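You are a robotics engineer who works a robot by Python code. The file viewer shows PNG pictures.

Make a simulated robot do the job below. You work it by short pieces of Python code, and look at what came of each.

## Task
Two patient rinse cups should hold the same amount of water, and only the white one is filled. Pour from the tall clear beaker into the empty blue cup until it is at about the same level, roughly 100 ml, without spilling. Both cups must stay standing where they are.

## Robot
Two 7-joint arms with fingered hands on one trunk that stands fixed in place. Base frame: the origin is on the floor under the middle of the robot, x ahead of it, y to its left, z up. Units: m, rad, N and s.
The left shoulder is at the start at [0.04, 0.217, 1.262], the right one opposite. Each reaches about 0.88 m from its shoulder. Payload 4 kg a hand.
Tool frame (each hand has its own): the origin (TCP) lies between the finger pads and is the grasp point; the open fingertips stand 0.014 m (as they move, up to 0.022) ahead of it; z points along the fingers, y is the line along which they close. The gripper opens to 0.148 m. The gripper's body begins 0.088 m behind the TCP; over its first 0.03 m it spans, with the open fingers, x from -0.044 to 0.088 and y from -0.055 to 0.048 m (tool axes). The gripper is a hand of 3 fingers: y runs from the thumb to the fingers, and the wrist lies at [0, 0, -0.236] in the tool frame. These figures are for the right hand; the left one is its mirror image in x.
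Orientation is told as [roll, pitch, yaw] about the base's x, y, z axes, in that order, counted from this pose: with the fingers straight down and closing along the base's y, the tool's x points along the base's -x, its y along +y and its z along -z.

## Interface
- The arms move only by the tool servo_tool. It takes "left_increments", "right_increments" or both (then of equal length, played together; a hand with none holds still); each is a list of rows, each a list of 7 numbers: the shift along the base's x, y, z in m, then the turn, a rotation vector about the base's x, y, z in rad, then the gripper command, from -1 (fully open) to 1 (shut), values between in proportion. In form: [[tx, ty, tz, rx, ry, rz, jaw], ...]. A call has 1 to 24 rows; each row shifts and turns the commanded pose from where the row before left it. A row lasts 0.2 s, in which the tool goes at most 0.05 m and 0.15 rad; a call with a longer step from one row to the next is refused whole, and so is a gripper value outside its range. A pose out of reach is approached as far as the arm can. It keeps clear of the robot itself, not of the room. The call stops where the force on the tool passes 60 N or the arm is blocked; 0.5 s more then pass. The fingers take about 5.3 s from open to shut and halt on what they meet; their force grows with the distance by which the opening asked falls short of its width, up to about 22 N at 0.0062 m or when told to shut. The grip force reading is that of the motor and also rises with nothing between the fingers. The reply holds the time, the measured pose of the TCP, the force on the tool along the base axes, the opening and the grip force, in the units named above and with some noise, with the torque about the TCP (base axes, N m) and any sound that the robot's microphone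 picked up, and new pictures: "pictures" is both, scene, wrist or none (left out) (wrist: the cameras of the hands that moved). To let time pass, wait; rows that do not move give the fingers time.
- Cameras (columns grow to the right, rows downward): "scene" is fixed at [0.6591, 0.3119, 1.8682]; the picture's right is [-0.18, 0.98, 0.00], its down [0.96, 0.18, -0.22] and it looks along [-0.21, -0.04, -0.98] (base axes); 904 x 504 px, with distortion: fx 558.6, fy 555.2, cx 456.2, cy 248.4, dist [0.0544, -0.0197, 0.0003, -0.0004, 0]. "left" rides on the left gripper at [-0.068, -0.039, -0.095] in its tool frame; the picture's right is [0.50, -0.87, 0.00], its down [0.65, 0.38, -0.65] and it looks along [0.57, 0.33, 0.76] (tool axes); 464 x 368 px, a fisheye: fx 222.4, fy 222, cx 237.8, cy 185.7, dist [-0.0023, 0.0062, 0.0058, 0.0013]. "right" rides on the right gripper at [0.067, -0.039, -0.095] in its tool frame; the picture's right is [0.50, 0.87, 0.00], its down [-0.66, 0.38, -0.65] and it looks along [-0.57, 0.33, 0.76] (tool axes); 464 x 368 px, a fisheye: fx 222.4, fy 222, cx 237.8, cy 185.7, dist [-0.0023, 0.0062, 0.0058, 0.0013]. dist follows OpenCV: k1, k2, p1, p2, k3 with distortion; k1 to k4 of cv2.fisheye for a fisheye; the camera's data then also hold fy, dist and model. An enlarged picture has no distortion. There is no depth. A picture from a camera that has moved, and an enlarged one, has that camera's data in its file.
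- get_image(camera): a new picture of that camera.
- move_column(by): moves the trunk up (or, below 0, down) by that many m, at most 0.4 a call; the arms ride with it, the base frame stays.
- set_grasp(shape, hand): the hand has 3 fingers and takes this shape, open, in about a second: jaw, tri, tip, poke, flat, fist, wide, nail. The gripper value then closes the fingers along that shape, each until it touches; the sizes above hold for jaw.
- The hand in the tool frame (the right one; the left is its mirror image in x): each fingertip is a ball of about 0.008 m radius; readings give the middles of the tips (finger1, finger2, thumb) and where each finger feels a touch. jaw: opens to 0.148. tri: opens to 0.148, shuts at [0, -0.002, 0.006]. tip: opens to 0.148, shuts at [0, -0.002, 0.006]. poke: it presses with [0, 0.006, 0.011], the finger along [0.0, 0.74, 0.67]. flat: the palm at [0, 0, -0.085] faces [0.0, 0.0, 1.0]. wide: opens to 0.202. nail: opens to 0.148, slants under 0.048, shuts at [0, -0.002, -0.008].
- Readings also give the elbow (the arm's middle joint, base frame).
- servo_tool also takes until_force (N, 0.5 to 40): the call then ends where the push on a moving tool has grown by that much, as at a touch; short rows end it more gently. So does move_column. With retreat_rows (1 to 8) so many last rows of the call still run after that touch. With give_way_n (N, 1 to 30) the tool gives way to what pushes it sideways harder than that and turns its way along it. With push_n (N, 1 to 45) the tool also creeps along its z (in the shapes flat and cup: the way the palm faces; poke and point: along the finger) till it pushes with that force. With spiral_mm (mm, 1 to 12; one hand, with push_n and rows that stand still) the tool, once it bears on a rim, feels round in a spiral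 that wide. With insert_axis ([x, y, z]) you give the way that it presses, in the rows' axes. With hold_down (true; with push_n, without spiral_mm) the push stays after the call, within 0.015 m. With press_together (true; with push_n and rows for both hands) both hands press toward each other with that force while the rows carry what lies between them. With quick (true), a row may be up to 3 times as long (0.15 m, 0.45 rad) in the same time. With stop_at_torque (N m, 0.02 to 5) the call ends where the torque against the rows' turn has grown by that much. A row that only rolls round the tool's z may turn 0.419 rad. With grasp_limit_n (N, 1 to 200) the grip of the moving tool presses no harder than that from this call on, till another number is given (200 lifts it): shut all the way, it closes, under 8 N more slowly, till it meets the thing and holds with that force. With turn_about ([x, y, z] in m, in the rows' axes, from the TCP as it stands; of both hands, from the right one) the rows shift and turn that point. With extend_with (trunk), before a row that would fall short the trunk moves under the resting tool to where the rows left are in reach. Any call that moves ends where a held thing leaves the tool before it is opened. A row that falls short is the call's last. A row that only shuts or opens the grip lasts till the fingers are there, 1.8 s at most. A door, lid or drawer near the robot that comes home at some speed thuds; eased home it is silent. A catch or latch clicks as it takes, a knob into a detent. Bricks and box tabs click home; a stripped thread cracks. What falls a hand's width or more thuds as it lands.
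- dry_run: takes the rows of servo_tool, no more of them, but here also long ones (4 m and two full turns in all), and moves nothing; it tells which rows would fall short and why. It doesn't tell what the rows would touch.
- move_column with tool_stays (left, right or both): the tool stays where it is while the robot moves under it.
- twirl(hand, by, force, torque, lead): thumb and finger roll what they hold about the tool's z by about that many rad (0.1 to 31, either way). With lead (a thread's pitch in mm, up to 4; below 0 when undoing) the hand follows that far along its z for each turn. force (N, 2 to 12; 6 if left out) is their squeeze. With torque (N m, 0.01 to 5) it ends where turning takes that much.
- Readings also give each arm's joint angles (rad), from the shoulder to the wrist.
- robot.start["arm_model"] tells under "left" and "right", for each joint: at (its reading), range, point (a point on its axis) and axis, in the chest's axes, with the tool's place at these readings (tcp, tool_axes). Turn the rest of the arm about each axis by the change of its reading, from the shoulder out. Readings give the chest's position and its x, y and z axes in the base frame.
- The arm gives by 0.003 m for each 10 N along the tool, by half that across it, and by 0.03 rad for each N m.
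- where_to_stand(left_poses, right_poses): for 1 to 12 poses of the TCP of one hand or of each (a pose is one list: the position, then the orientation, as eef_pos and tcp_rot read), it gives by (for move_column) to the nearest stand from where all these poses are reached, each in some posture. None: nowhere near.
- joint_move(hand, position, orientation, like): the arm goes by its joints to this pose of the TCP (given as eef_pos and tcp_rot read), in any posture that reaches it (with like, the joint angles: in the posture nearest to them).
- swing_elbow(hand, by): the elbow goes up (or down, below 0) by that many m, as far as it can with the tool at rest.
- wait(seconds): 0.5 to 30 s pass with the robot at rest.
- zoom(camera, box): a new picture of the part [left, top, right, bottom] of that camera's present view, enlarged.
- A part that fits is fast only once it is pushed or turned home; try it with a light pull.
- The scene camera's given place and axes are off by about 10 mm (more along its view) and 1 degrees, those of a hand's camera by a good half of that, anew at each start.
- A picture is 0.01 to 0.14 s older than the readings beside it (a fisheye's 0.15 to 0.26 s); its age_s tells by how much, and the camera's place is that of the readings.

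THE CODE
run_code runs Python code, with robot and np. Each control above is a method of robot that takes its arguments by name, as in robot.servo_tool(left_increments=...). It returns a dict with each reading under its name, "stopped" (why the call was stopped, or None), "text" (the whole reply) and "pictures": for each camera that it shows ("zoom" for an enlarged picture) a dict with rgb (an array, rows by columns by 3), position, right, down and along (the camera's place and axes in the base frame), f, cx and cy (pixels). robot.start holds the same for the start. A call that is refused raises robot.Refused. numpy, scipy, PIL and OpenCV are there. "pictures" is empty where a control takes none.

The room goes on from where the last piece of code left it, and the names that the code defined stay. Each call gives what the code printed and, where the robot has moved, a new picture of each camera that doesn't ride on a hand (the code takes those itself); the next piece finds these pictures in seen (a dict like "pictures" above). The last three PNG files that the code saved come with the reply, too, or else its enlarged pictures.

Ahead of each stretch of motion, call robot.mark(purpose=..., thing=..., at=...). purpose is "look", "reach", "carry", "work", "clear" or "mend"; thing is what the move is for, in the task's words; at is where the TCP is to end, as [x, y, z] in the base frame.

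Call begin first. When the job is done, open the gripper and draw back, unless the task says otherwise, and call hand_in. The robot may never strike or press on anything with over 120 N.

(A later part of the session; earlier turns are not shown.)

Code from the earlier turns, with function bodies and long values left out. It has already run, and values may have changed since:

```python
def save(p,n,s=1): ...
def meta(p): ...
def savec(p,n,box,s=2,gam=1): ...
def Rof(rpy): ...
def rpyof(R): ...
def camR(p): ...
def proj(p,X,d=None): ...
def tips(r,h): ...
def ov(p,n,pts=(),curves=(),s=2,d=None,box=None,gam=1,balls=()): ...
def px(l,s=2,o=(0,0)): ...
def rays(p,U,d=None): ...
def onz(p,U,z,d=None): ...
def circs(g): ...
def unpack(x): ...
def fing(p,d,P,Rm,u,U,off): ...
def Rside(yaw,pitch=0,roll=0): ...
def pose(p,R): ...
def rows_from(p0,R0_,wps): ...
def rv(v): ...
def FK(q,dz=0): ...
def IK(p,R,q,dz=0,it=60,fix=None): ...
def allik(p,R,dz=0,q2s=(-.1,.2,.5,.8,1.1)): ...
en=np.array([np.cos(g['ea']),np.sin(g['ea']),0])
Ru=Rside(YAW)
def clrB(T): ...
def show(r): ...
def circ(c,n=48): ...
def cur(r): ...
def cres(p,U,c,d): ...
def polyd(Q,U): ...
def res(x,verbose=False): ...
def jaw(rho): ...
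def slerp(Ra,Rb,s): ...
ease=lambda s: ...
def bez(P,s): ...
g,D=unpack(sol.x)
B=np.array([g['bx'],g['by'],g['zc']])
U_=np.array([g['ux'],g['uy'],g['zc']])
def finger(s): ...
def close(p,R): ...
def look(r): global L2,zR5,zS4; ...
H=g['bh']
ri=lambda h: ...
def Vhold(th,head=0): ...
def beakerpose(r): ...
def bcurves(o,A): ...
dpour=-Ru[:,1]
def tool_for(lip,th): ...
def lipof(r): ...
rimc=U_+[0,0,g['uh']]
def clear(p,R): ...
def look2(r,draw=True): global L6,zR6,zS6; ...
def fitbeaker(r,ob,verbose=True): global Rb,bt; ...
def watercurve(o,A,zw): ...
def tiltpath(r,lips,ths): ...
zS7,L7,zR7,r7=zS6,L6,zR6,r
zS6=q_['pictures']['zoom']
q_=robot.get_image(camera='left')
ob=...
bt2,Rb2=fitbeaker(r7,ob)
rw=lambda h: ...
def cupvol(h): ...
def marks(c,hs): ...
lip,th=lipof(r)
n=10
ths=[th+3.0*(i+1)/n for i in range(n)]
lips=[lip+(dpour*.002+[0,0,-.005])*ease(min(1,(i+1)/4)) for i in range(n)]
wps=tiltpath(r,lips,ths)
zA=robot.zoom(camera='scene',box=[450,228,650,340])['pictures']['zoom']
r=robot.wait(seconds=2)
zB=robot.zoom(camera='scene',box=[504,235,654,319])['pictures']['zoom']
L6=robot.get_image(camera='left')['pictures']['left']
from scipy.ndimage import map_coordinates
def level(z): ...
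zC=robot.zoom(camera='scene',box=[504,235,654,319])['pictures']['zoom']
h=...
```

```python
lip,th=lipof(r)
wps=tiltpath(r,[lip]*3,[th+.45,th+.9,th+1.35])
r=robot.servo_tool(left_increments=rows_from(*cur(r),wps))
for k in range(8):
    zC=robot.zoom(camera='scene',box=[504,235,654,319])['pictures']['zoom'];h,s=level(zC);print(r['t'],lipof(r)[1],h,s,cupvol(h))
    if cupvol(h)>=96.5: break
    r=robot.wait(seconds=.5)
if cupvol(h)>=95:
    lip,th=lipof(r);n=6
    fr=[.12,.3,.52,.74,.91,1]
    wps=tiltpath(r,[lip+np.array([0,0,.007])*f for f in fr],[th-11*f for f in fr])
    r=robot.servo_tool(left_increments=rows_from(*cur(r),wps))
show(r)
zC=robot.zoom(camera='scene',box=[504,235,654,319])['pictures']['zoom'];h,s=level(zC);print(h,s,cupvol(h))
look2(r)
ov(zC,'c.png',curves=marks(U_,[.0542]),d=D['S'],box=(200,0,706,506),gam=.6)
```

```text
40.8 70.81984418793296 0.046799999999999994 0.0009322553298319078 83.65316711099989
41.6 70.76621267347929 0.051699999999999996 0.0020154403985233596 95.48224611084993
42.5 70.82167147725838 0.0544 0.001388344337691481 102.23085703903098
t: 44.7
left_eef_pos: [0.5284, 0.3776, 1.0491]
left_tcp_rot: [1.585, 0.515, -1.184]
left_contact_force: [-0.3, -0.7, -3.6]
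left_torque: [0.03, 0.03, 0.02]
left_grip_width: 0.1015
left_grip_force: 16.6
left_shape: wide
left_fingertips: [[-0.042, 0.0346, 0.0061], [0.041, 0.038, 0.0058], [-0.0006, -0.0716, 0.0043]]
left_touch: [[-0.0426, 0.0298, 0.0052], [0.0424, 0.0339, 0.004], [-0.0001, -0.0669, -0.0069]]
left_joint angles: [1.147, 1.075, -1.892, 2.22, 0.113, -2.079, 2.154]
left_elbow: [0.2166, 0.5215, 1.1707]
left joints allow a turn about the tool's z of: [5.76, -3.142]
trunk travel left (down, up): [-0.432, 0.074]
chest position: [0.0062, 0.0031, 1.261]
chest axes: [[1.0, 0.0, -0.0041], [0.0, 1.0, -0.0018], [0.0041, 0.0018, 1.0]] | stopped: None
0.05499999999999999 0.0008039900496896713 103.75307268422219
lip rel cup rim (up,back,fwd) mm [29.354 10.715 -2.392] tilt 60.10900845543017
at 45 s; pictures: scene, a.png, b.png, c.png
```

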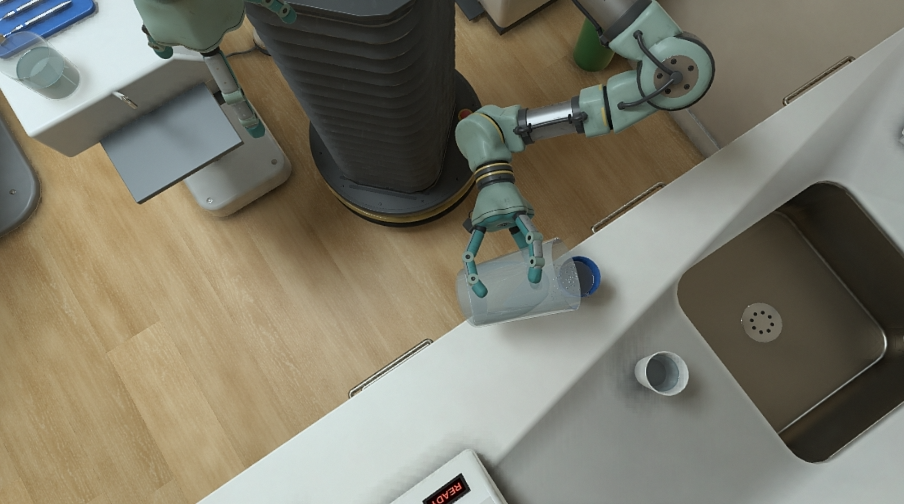

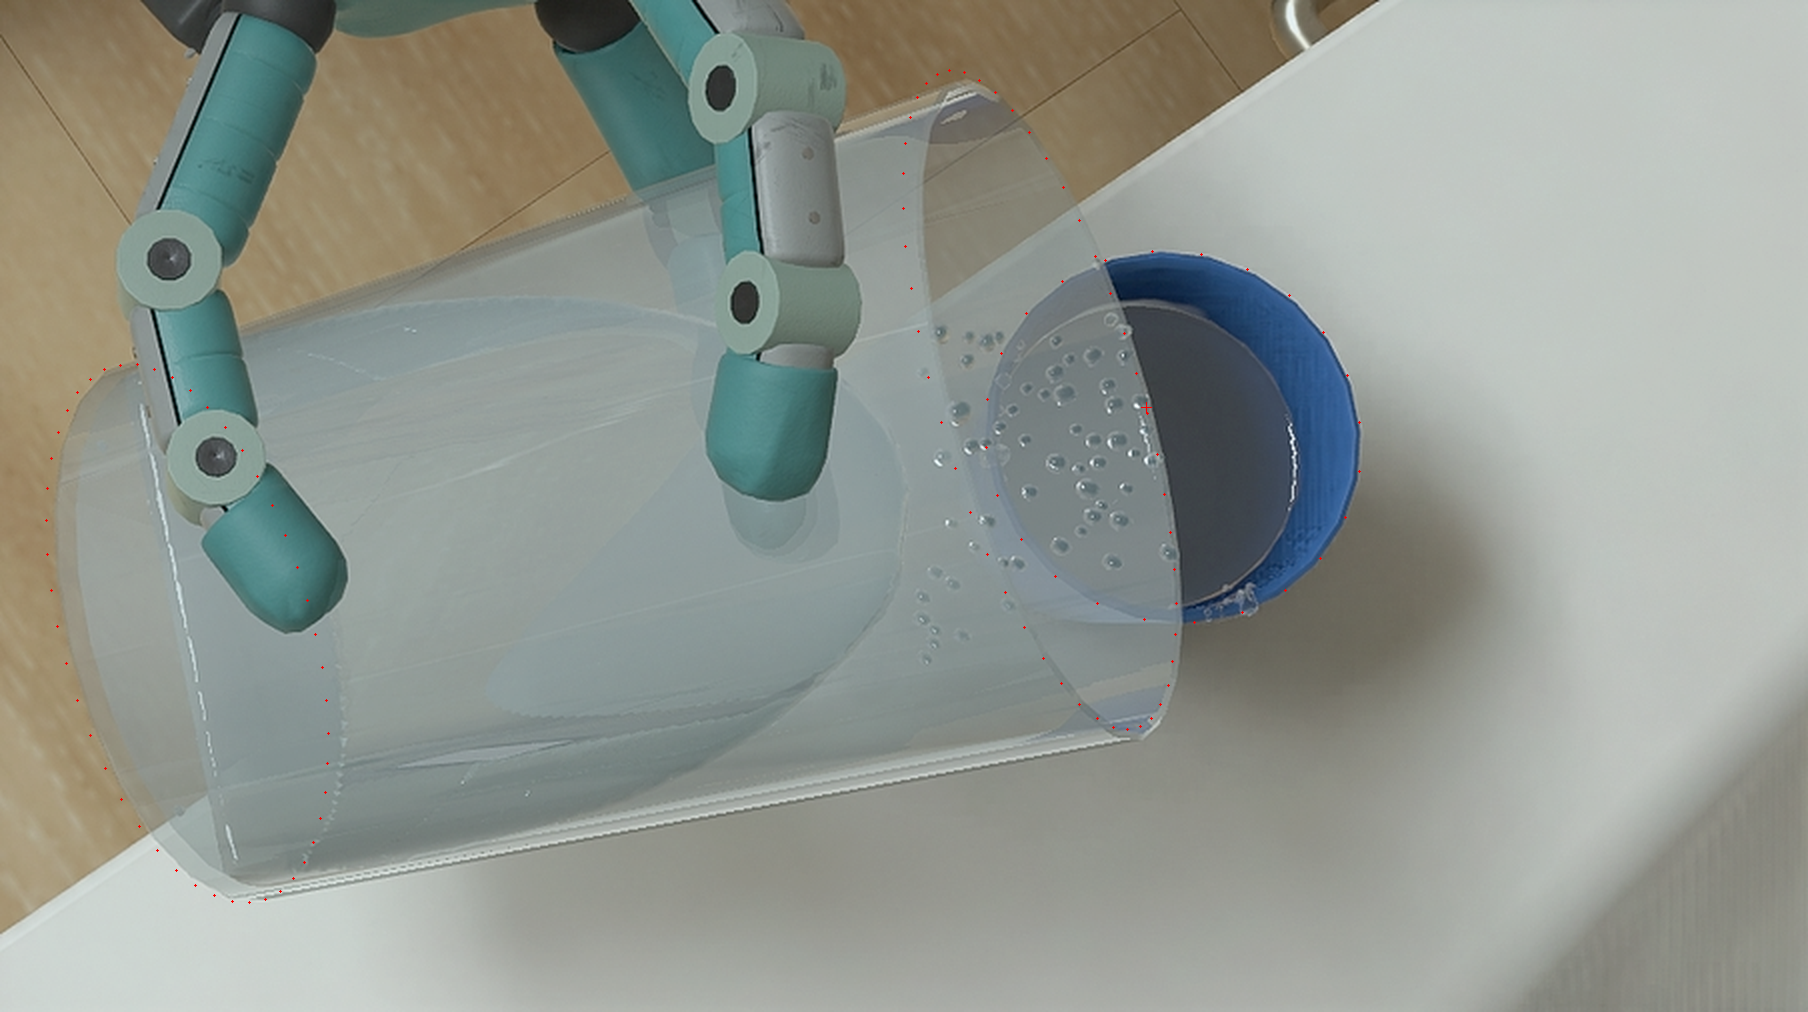

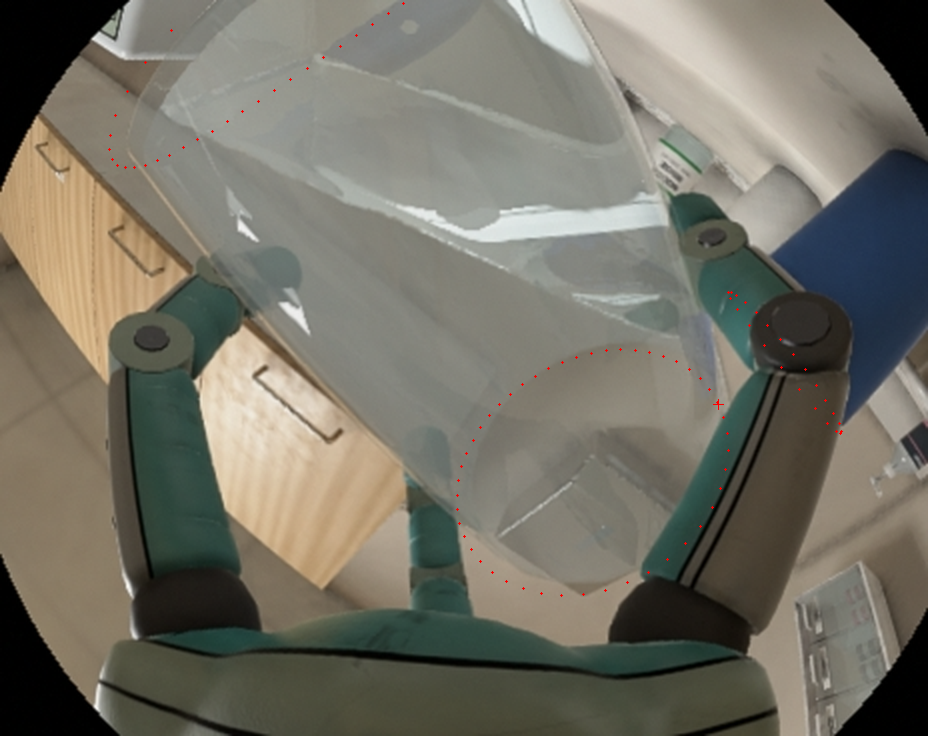

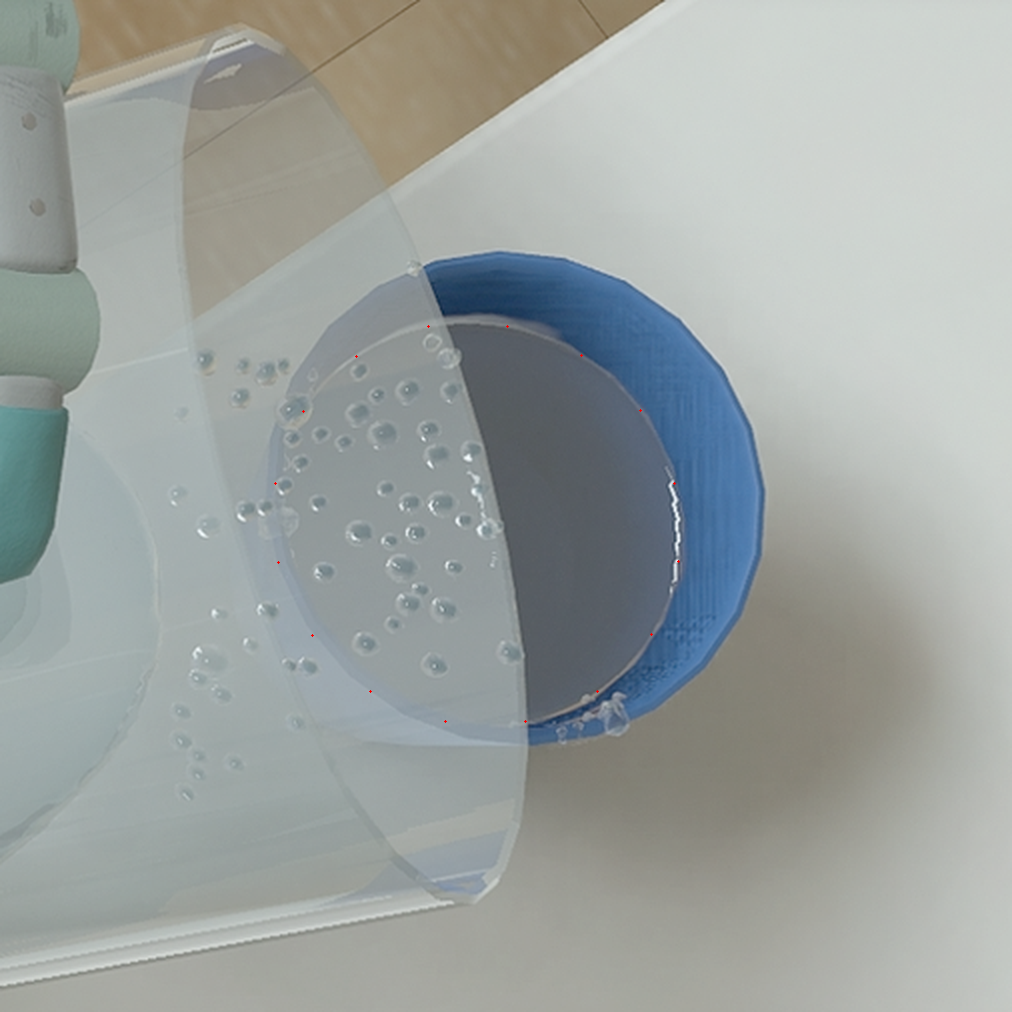

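```python
ob=[('S',zS6,'rim',px([(968,79),(1000,95),(1045,150),(1090,230),(1125,320),(1155,430),(1177,540),(1181,640),(1168,715),(1142,739),(1095,715),(1045,645),(995,550),(955,440),(930,320),(922,200),(932,120)])),
('S',zS6,'base',px([(97,378),(70,420),(57,490),(60,580),(80,680),(118,770),(165,845),(232,897)])),
('L',L6,'base',px([(128,148),(133,115),(152,75),(185,30)])),
('L',L6,'rim',px([(455,500),(462,535),(560,357),(620,345)]))]
bt,Rb=fitbeaker(r,ob);print(bt*1000,Rb,lipof(r))
Bset=B+en*.008
Rset=Ru@Rb.T;pset=Bset-Rset@bt
p,Rm=cur(r);pend=pset+[0,0,.016];n=21;wps=[]
for i in range(1,n+1):
    s=ease(i/n);wps.append((bez([p,p-dpour*.05+[0,0,.02]+en*.01,pend+[0,0,.035]+dpour*.02,pend],s),slerp(Rm,Rset,ease(min(1,i/n/.88))),1))
cl=np.array([clear(*w[:2]) for w in wps]);print(cl.T)
rows=rows_from(p,Rm,wps)
if cl[:,0].min()>.009 and cl[:,1].min()>.012:
    robot.mark(purpose='carry',thing='tall clear beaker',at=[float(v) for v in pset])
    r=robot.servo_tool(left_increments=rows);show(r)
    CC=bcurves(*beakerpose(r));look(r)
```

```text
rms 0.7078709632056115 [ 0.1 -0.3 -0.6 -0.4 -0.5 -0.8 -0.5 -0.6 -0.3 -0.4 -0.9 -1.1 -0.4  0.1 -0.2 -0.6 -0.6  0.2  0.3 -0.1 -0.3 -0.3 -0.9 -0.9 -0.6 -2.6 -0.9  0.3  1.2 -1.6 -1.9
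 -1.7 -1.3]
[-87.75  -15.469   4.931] [[ 1.    -0.005  0.003]
 [ 0.005  1.    -0.003]
 [-0.003  0.003  1.   ]] (array([0.496, 0.468, 1.024]), np.float64(60.20990152265671))
[[ 0.017  0.02   0.025  0.032  0.041  0.051  0.063  0.075  0.09   0.104  0.119  0.132  0.145  0.156  0.164  0.171  0.176  0.179  0.181  0.183  0.183]
 [ 0.035  0.035  0.035  0.035  0.035  0.035  0.035  0.035  0.034  0.034  0.033  0.033  0.032  0.03   0.029  0.027  0.024  0.021  0.019  0.017  0.016]
 [ 0.025  0.026  0.028  0.031  0.035  0.041  0.049  0.058  0.07   0.083  0.097  0.111  0.124  0.135  0.145  0.153  0.159  0.162  0.165  0.166  0.166]
 [ 0.038  0.038  0.038  0.038  0.038  0.037  0.036  0.035  0.034  0.033  0.032  0.03   0.028  0.026  0.023  0.02   0.017  0.014  0.012  0.01   0.009]
 [-0.108 -0.108 -0.107 -0.105 -0.102 -0.098 -0.093 -0.087 -0.079 -0.072 -0.064 -0.056 -0.049 -0.043 -0.038 -0.035 -0.033 -0.033 -0.033 -0.033 -0.033]]
t: 49.6
left_eef_pos: [0.688, 0.2784, 1.0185]
left_tcp_rot: [0.225, 1.564, -2.539]
left_contact_force: [-0.4, 0.3, -2.9]
left_torque: [-0.05, -0.04, 0.04]
left_grip_width: 0.1011
left_grip_force: 16.0
left_shape: wide
left_fingertips: [[-0.0422, 0.0358, 0.0057], [0.0415, 0.0393, 0.0045], [-0.0006, -0.0716, 0.0043]]
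left_touch: [[-0.0419, 0.031, 0.0057], [0.0416, 0.0341, 0.0043], [0.0008, -0.0668, -0.004]]
left_joint angles: [1.422, 0.538, -2.166, 1.639, 0.428, -1.934, 1.283]
left_elbow: [0.3572, 0.3818, 1.1964]
left joints allow a turn about the tool's z of: [4.538, -3.84]
trunk travel left (down, up): [-0.432, 0.074]
chest position: [0.0066, 0.0021, 1.2628]
chest axes: [[1.0, 0.0, -0.005], [0.0, 1.0, -0.0011], [0.005, 0.0011, 1.0]] | stopped: None
[[ 0.061  0.047  0.01 ]
 [ 0.145  0.05   0.01 ]
 [ 0.103 -0.061  0.01 ]]
at 50 s; pictures: scene, a.png, b.png, c.png
```

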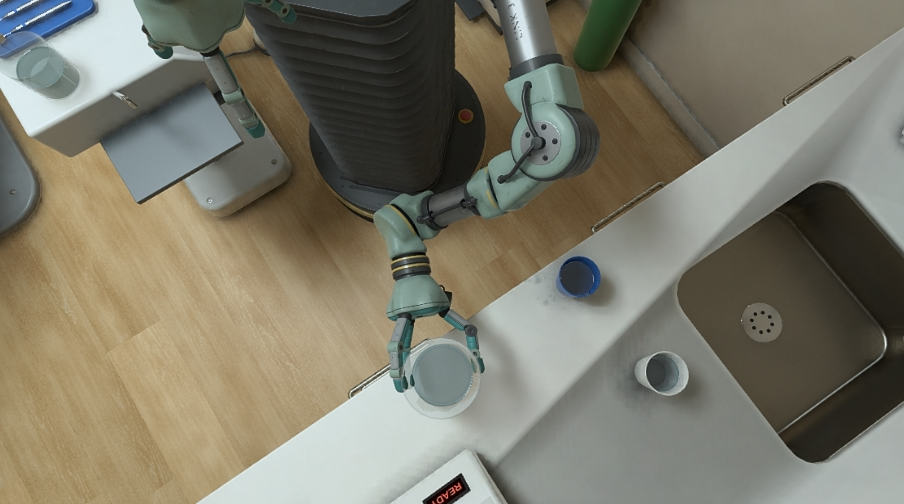

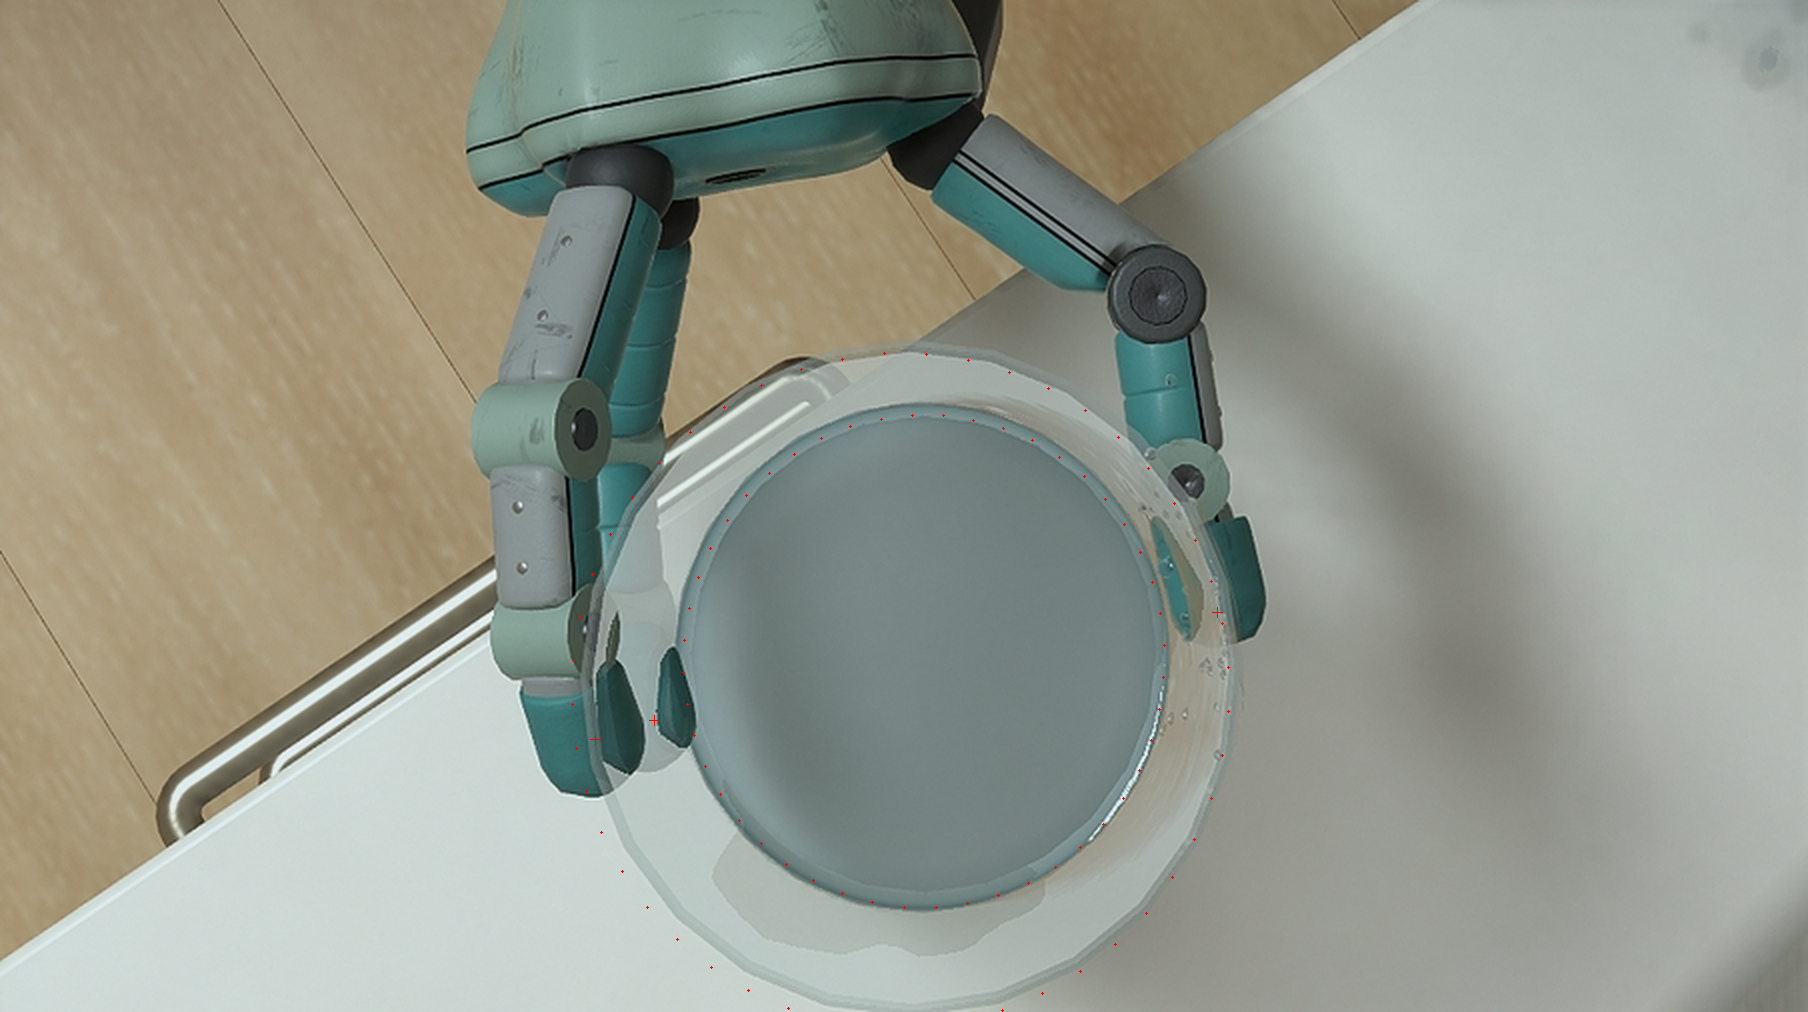

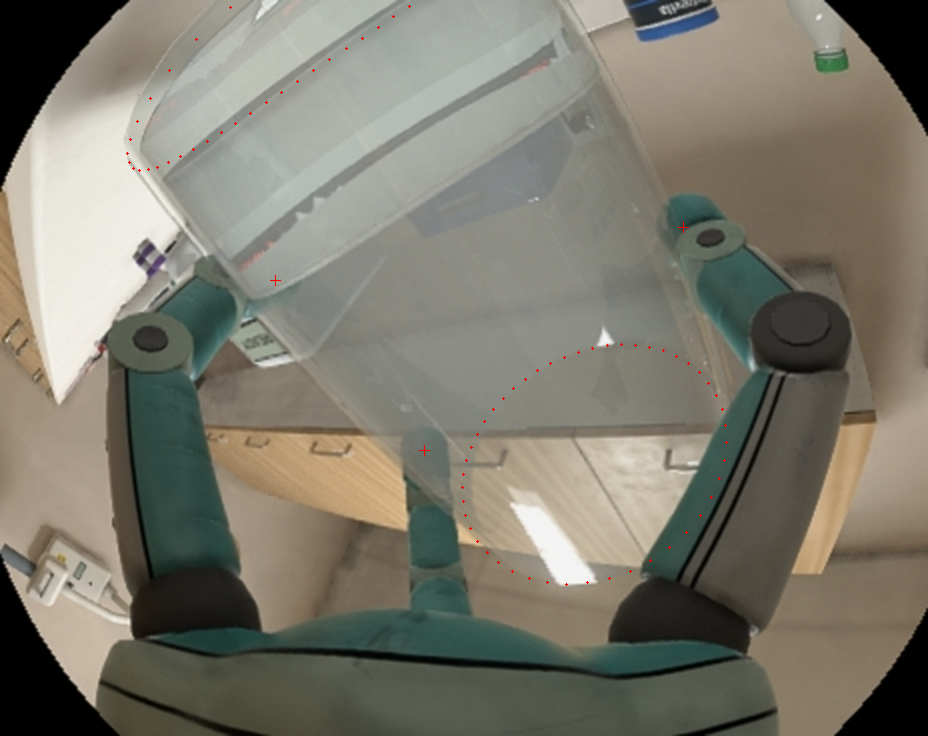

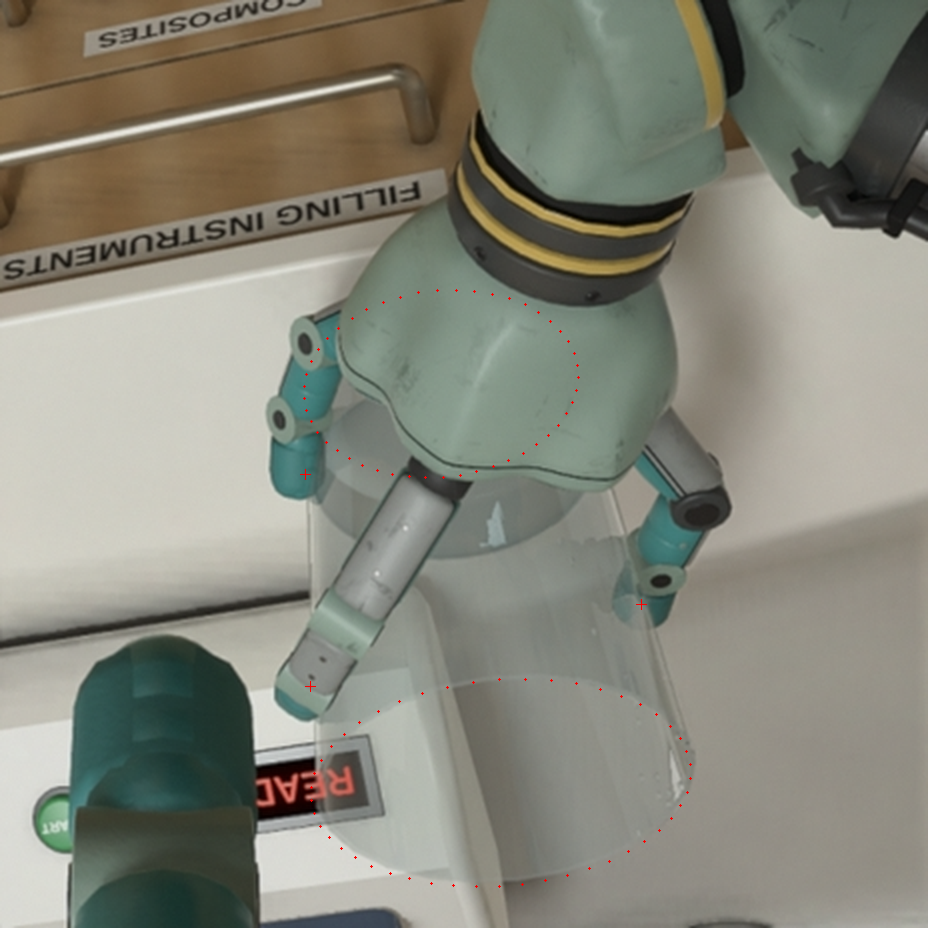

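```python
r=robot.servo_tool(left_increments=[[0,0,-d,0,0,0,1] for d in (.004,.004,.003,.002,.0015,.0015,.0015,.001,.001,.001)],until_force=3.5);show(r)
print((beakerpose(r)[0]-B)*1000)
CC=bcurves(*beakerpose(r));look(r)
zD=robot.zoom(camera='scene',box=[494,242,644,326])['pictures']['zoom'];ov(zD,'c.png')
```

```text
t: 52.0
left_eef_pos: [0.6876, 0.2777, 1.0039]
left_tcp_rot: [-0.456, 1.564, 3.065]
left_contact_force: [-1.0, -2.0, -0.2]
left_torque: [0.04, -0.01, 0.01]
left_grip_width: 0.1008
left_grip_force: 15.5
left_shape: wide
left_fingertips: [[-0.0407, 0.035, 0.006], [0.0415, 0.0393, 0.0045], [-0.0006, -0.0716, 0.0043]]
left_touch: [[-0.041, 0.0306, 0.006], [0.0422, 0.0343, 0.0035], [-0.0003, -0.066, -0.005]]
left_joint angles: [1.386, 0.525, -2.162, 1.6, 0.405, -1.925, 1.29]
left_elbow: [0.3595, 0.3794, 1.184]
left joints allow a turn about the tool's z of: [4.538, -3.84]
trunk travel left (down, up): [-0.432, 0.074]
chest position: [0.0061, 0.0008, 1.2613]
chest axes: [[1.0, 0.0, -0.0045], [0.0, 1.0, -0.0008], [0.0045, 0.0008, 1.0]]
stopped in row 9 (left hand): the force on the tool changed by as much as was asked; the commanded pose now lies on the row's line, as far along as the tool got | stopped: stopped in row 9 (left hand): the force on the tool changed by as much as was asked; the commanded pose now lies on the row's line, as far along as the tool got
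[6.711 7.427 0.919]
[[ 0.048  0.046  0.01 ]
 [ 0.13   0.051  0.009]
 [ 0.088 -0.06   0.009]]
at 52 s; pictures: scene, a.png, b.png, c.png
```

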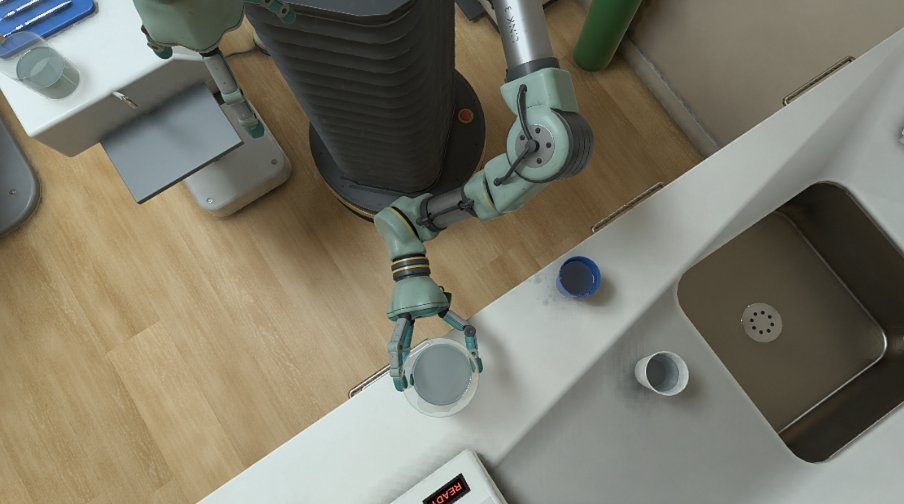

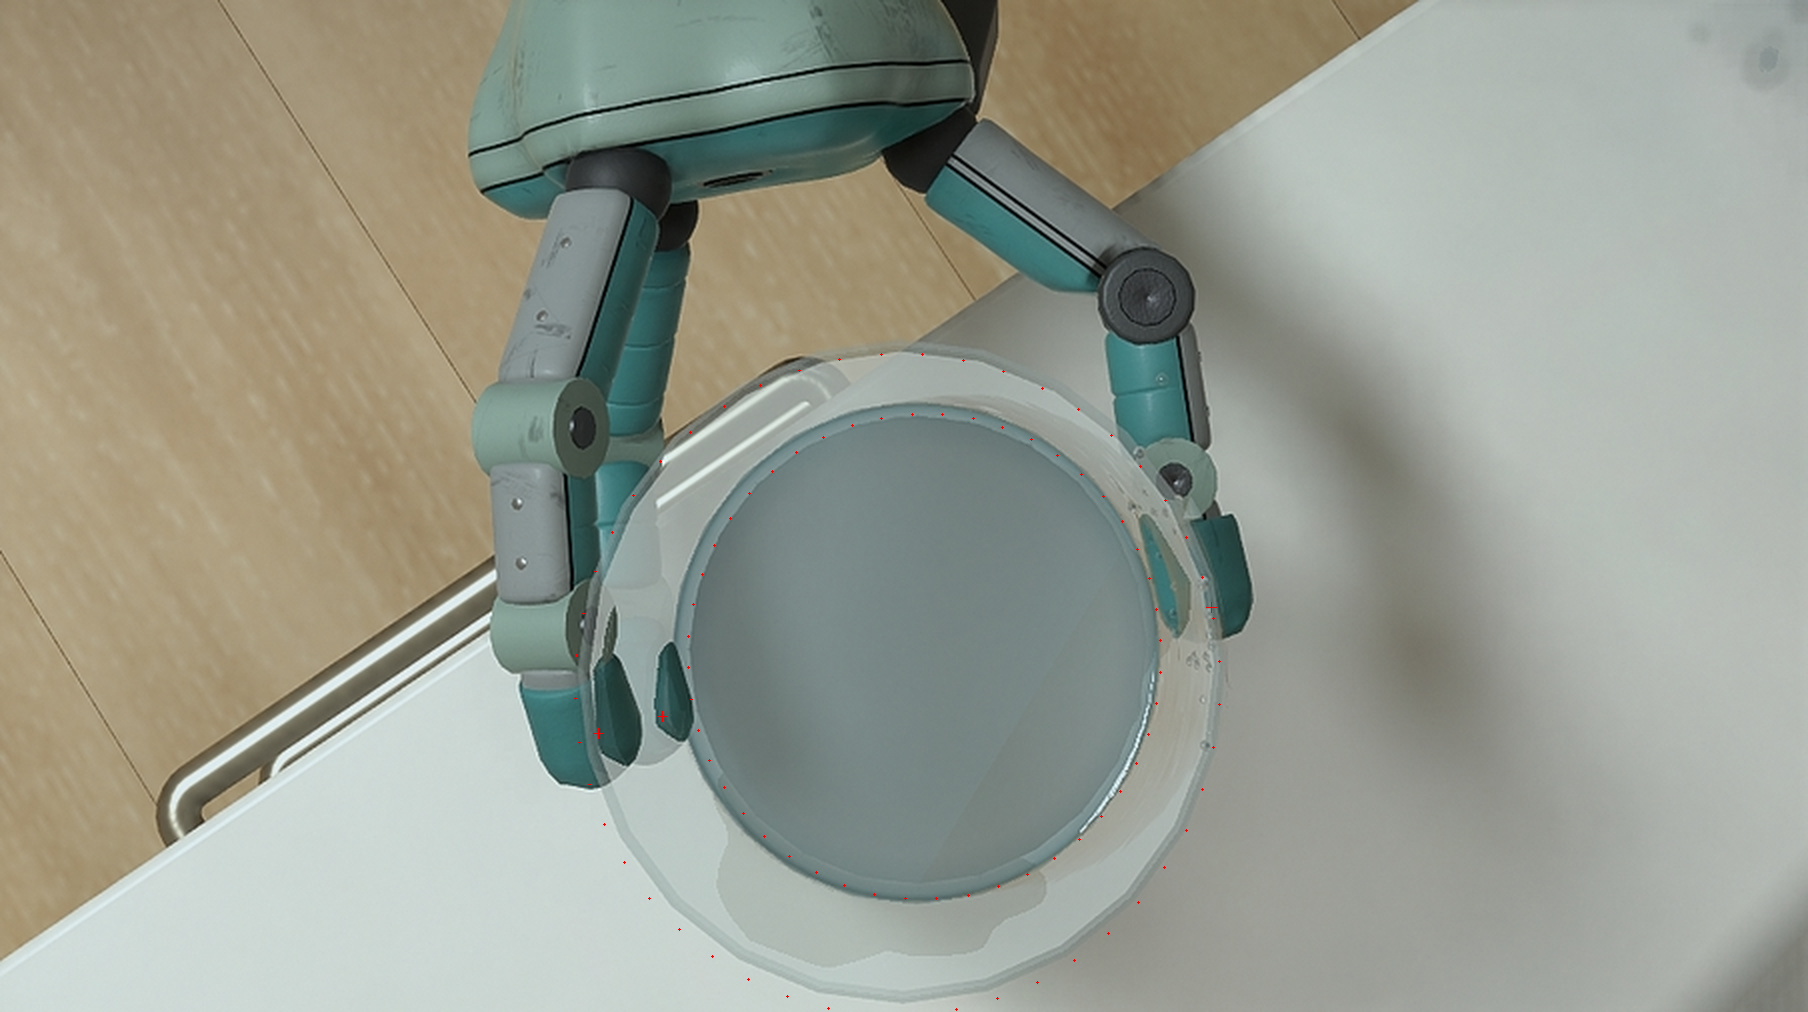

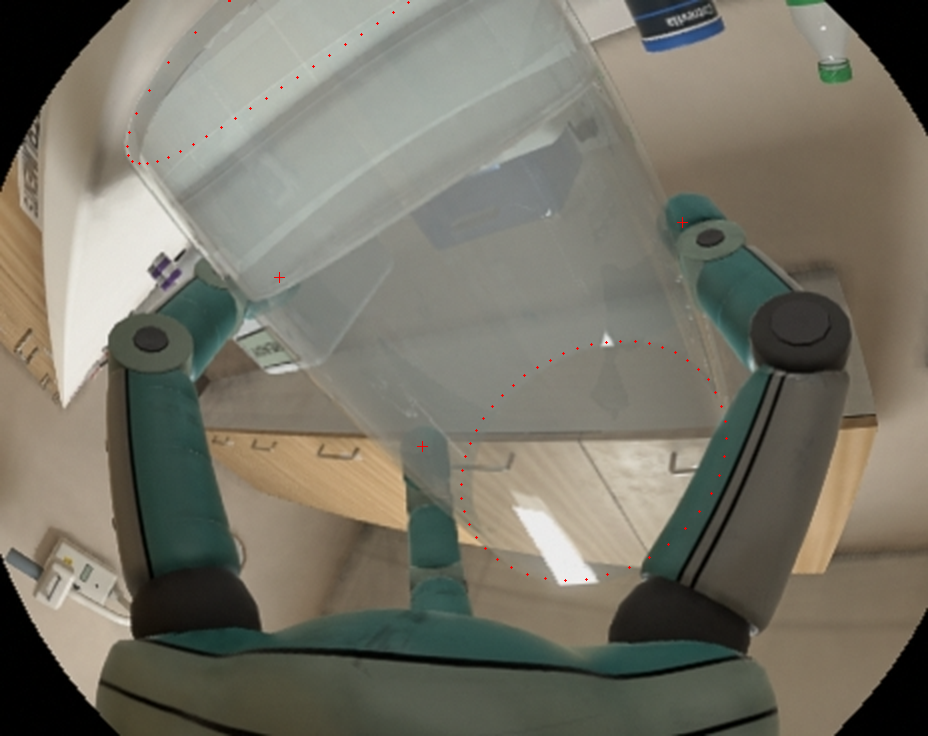

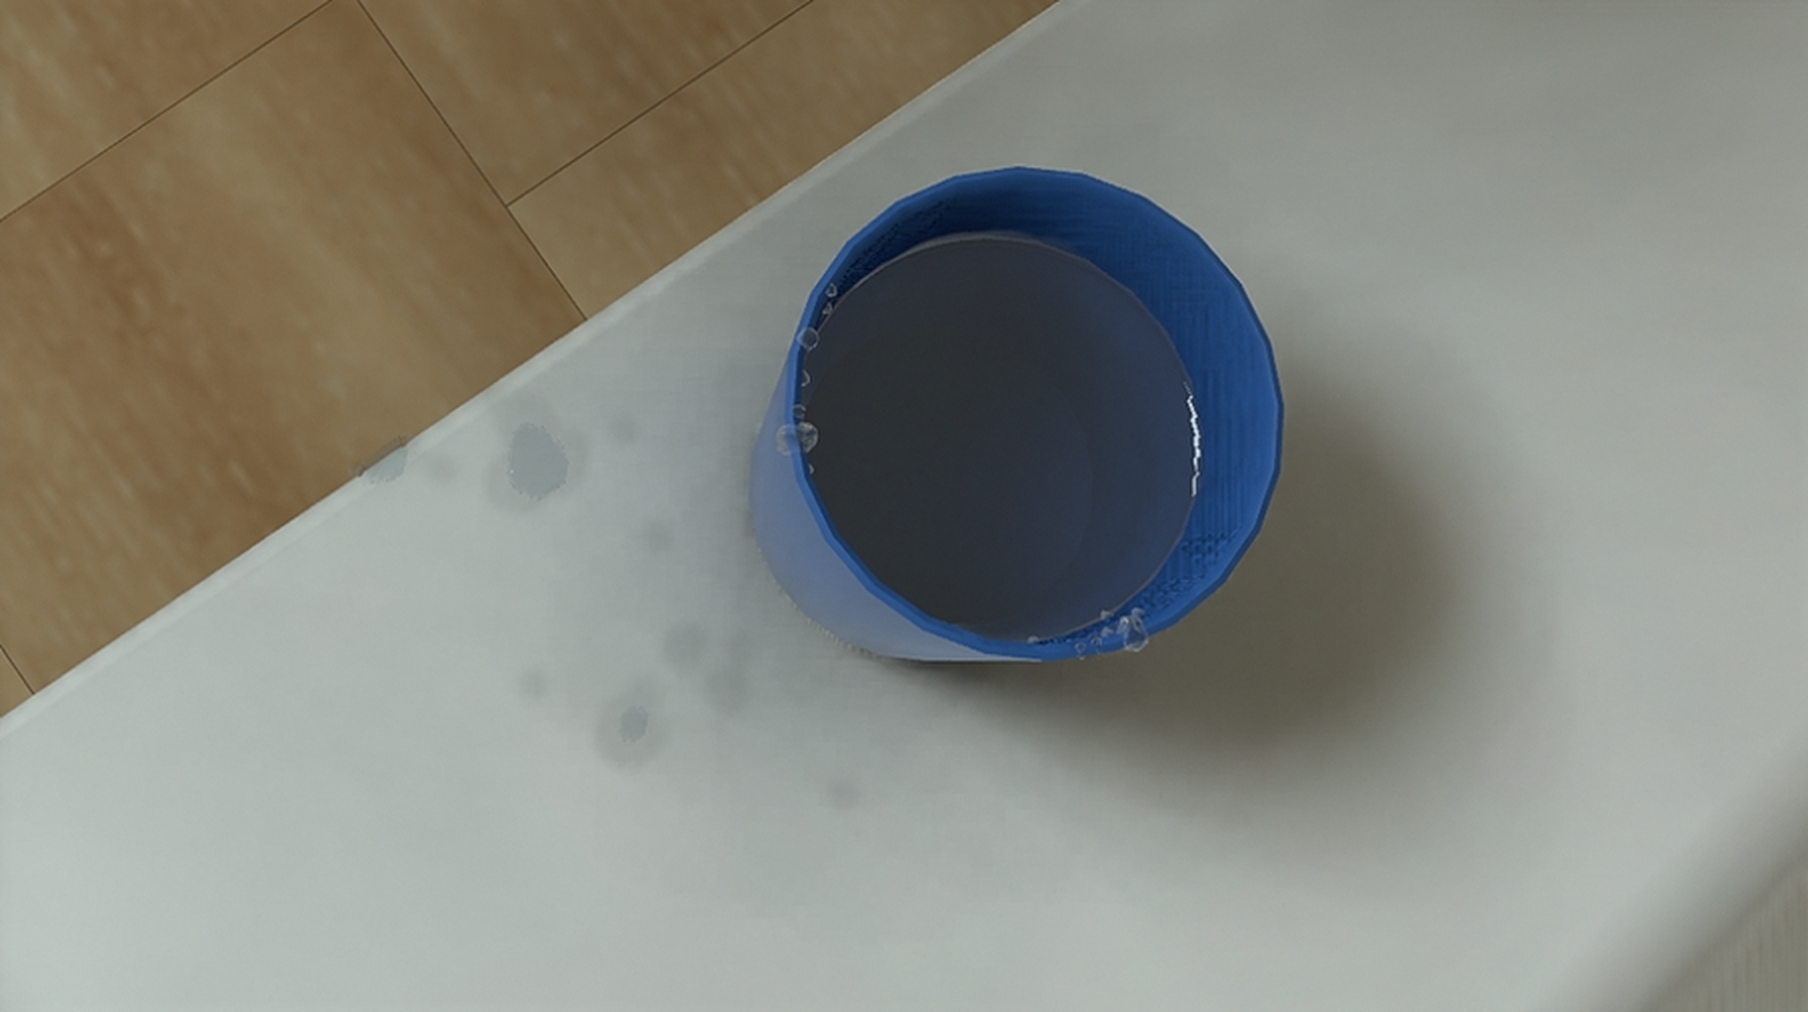

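```python
B2=beakerpose(r)[0].copy();B2[2]=g['zc']
pout=B2+Ru[:,1]*.025-Ru[:,2]*.15+[0,0,.19]
robot.mark(purpose='clear',thing='tall clear beaker',at=[float(v) for v in pout])
r=robot.servo_tool(left_increments=[[0,0,0,0,0,0,float(1-2*.135/.202)]]);show(r)
print((tips(r,'left')-B2)@Ru);look(r)
```

```text
t: 53.8
left_eef_pos: [0.6878, 0.2779, 1.004]
left_tcp_rot: [-0.453, 1.563, 3.069]
left_contact_force: [0.0, -0.1, 0.4]
left_mean force: [0.03, -0.62, -0.31]
left_torque: [0.08, 0.05, -0.06]
left_grip_width: 0.1348
left_grip_force: 0.1
left_shape: wide
left_fingertips: [[-0.0646, 0.0377, 0.0058], [0.0656, 0.0379, 0.0049], [-0.0001, -0.0775, 0.0057]]
left_touch: [-, [0.0671, 0.0309, -0.0008], [0.001, -0.0685, -0.0134]]
left_joint angles: [1.388, 0.525, -2.162, 1.599, 0.405, -1.923, 1.29]
left_elbow: [0.3595, 0.3794, 1.184]
left joints allow a turn about the tool's z of: [4.538, -3.84]
trunk travel left (down, up): [-0.432, 0.074]
chest position: [0.0062, 0.0008, 1.2613]
chest axes: [[1.0, 0.0, -0.0046], [0.0, 1.0, -0.0008], [0.0046, 0.0008, 1.0]] | stopped: None
[[ 0.024  0.053  0.001]
 [ 0.154  0.054  0.001]
 [ 0.089 -0.062  0.002]]
[[ 0.024  0.049  0.01 ]
 [ 0.154  0.049  0.01 ]
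 [ 0.089 -0.066  0.011]]
at 54 s; pictures: scene, a.png, b.png, c.png
```

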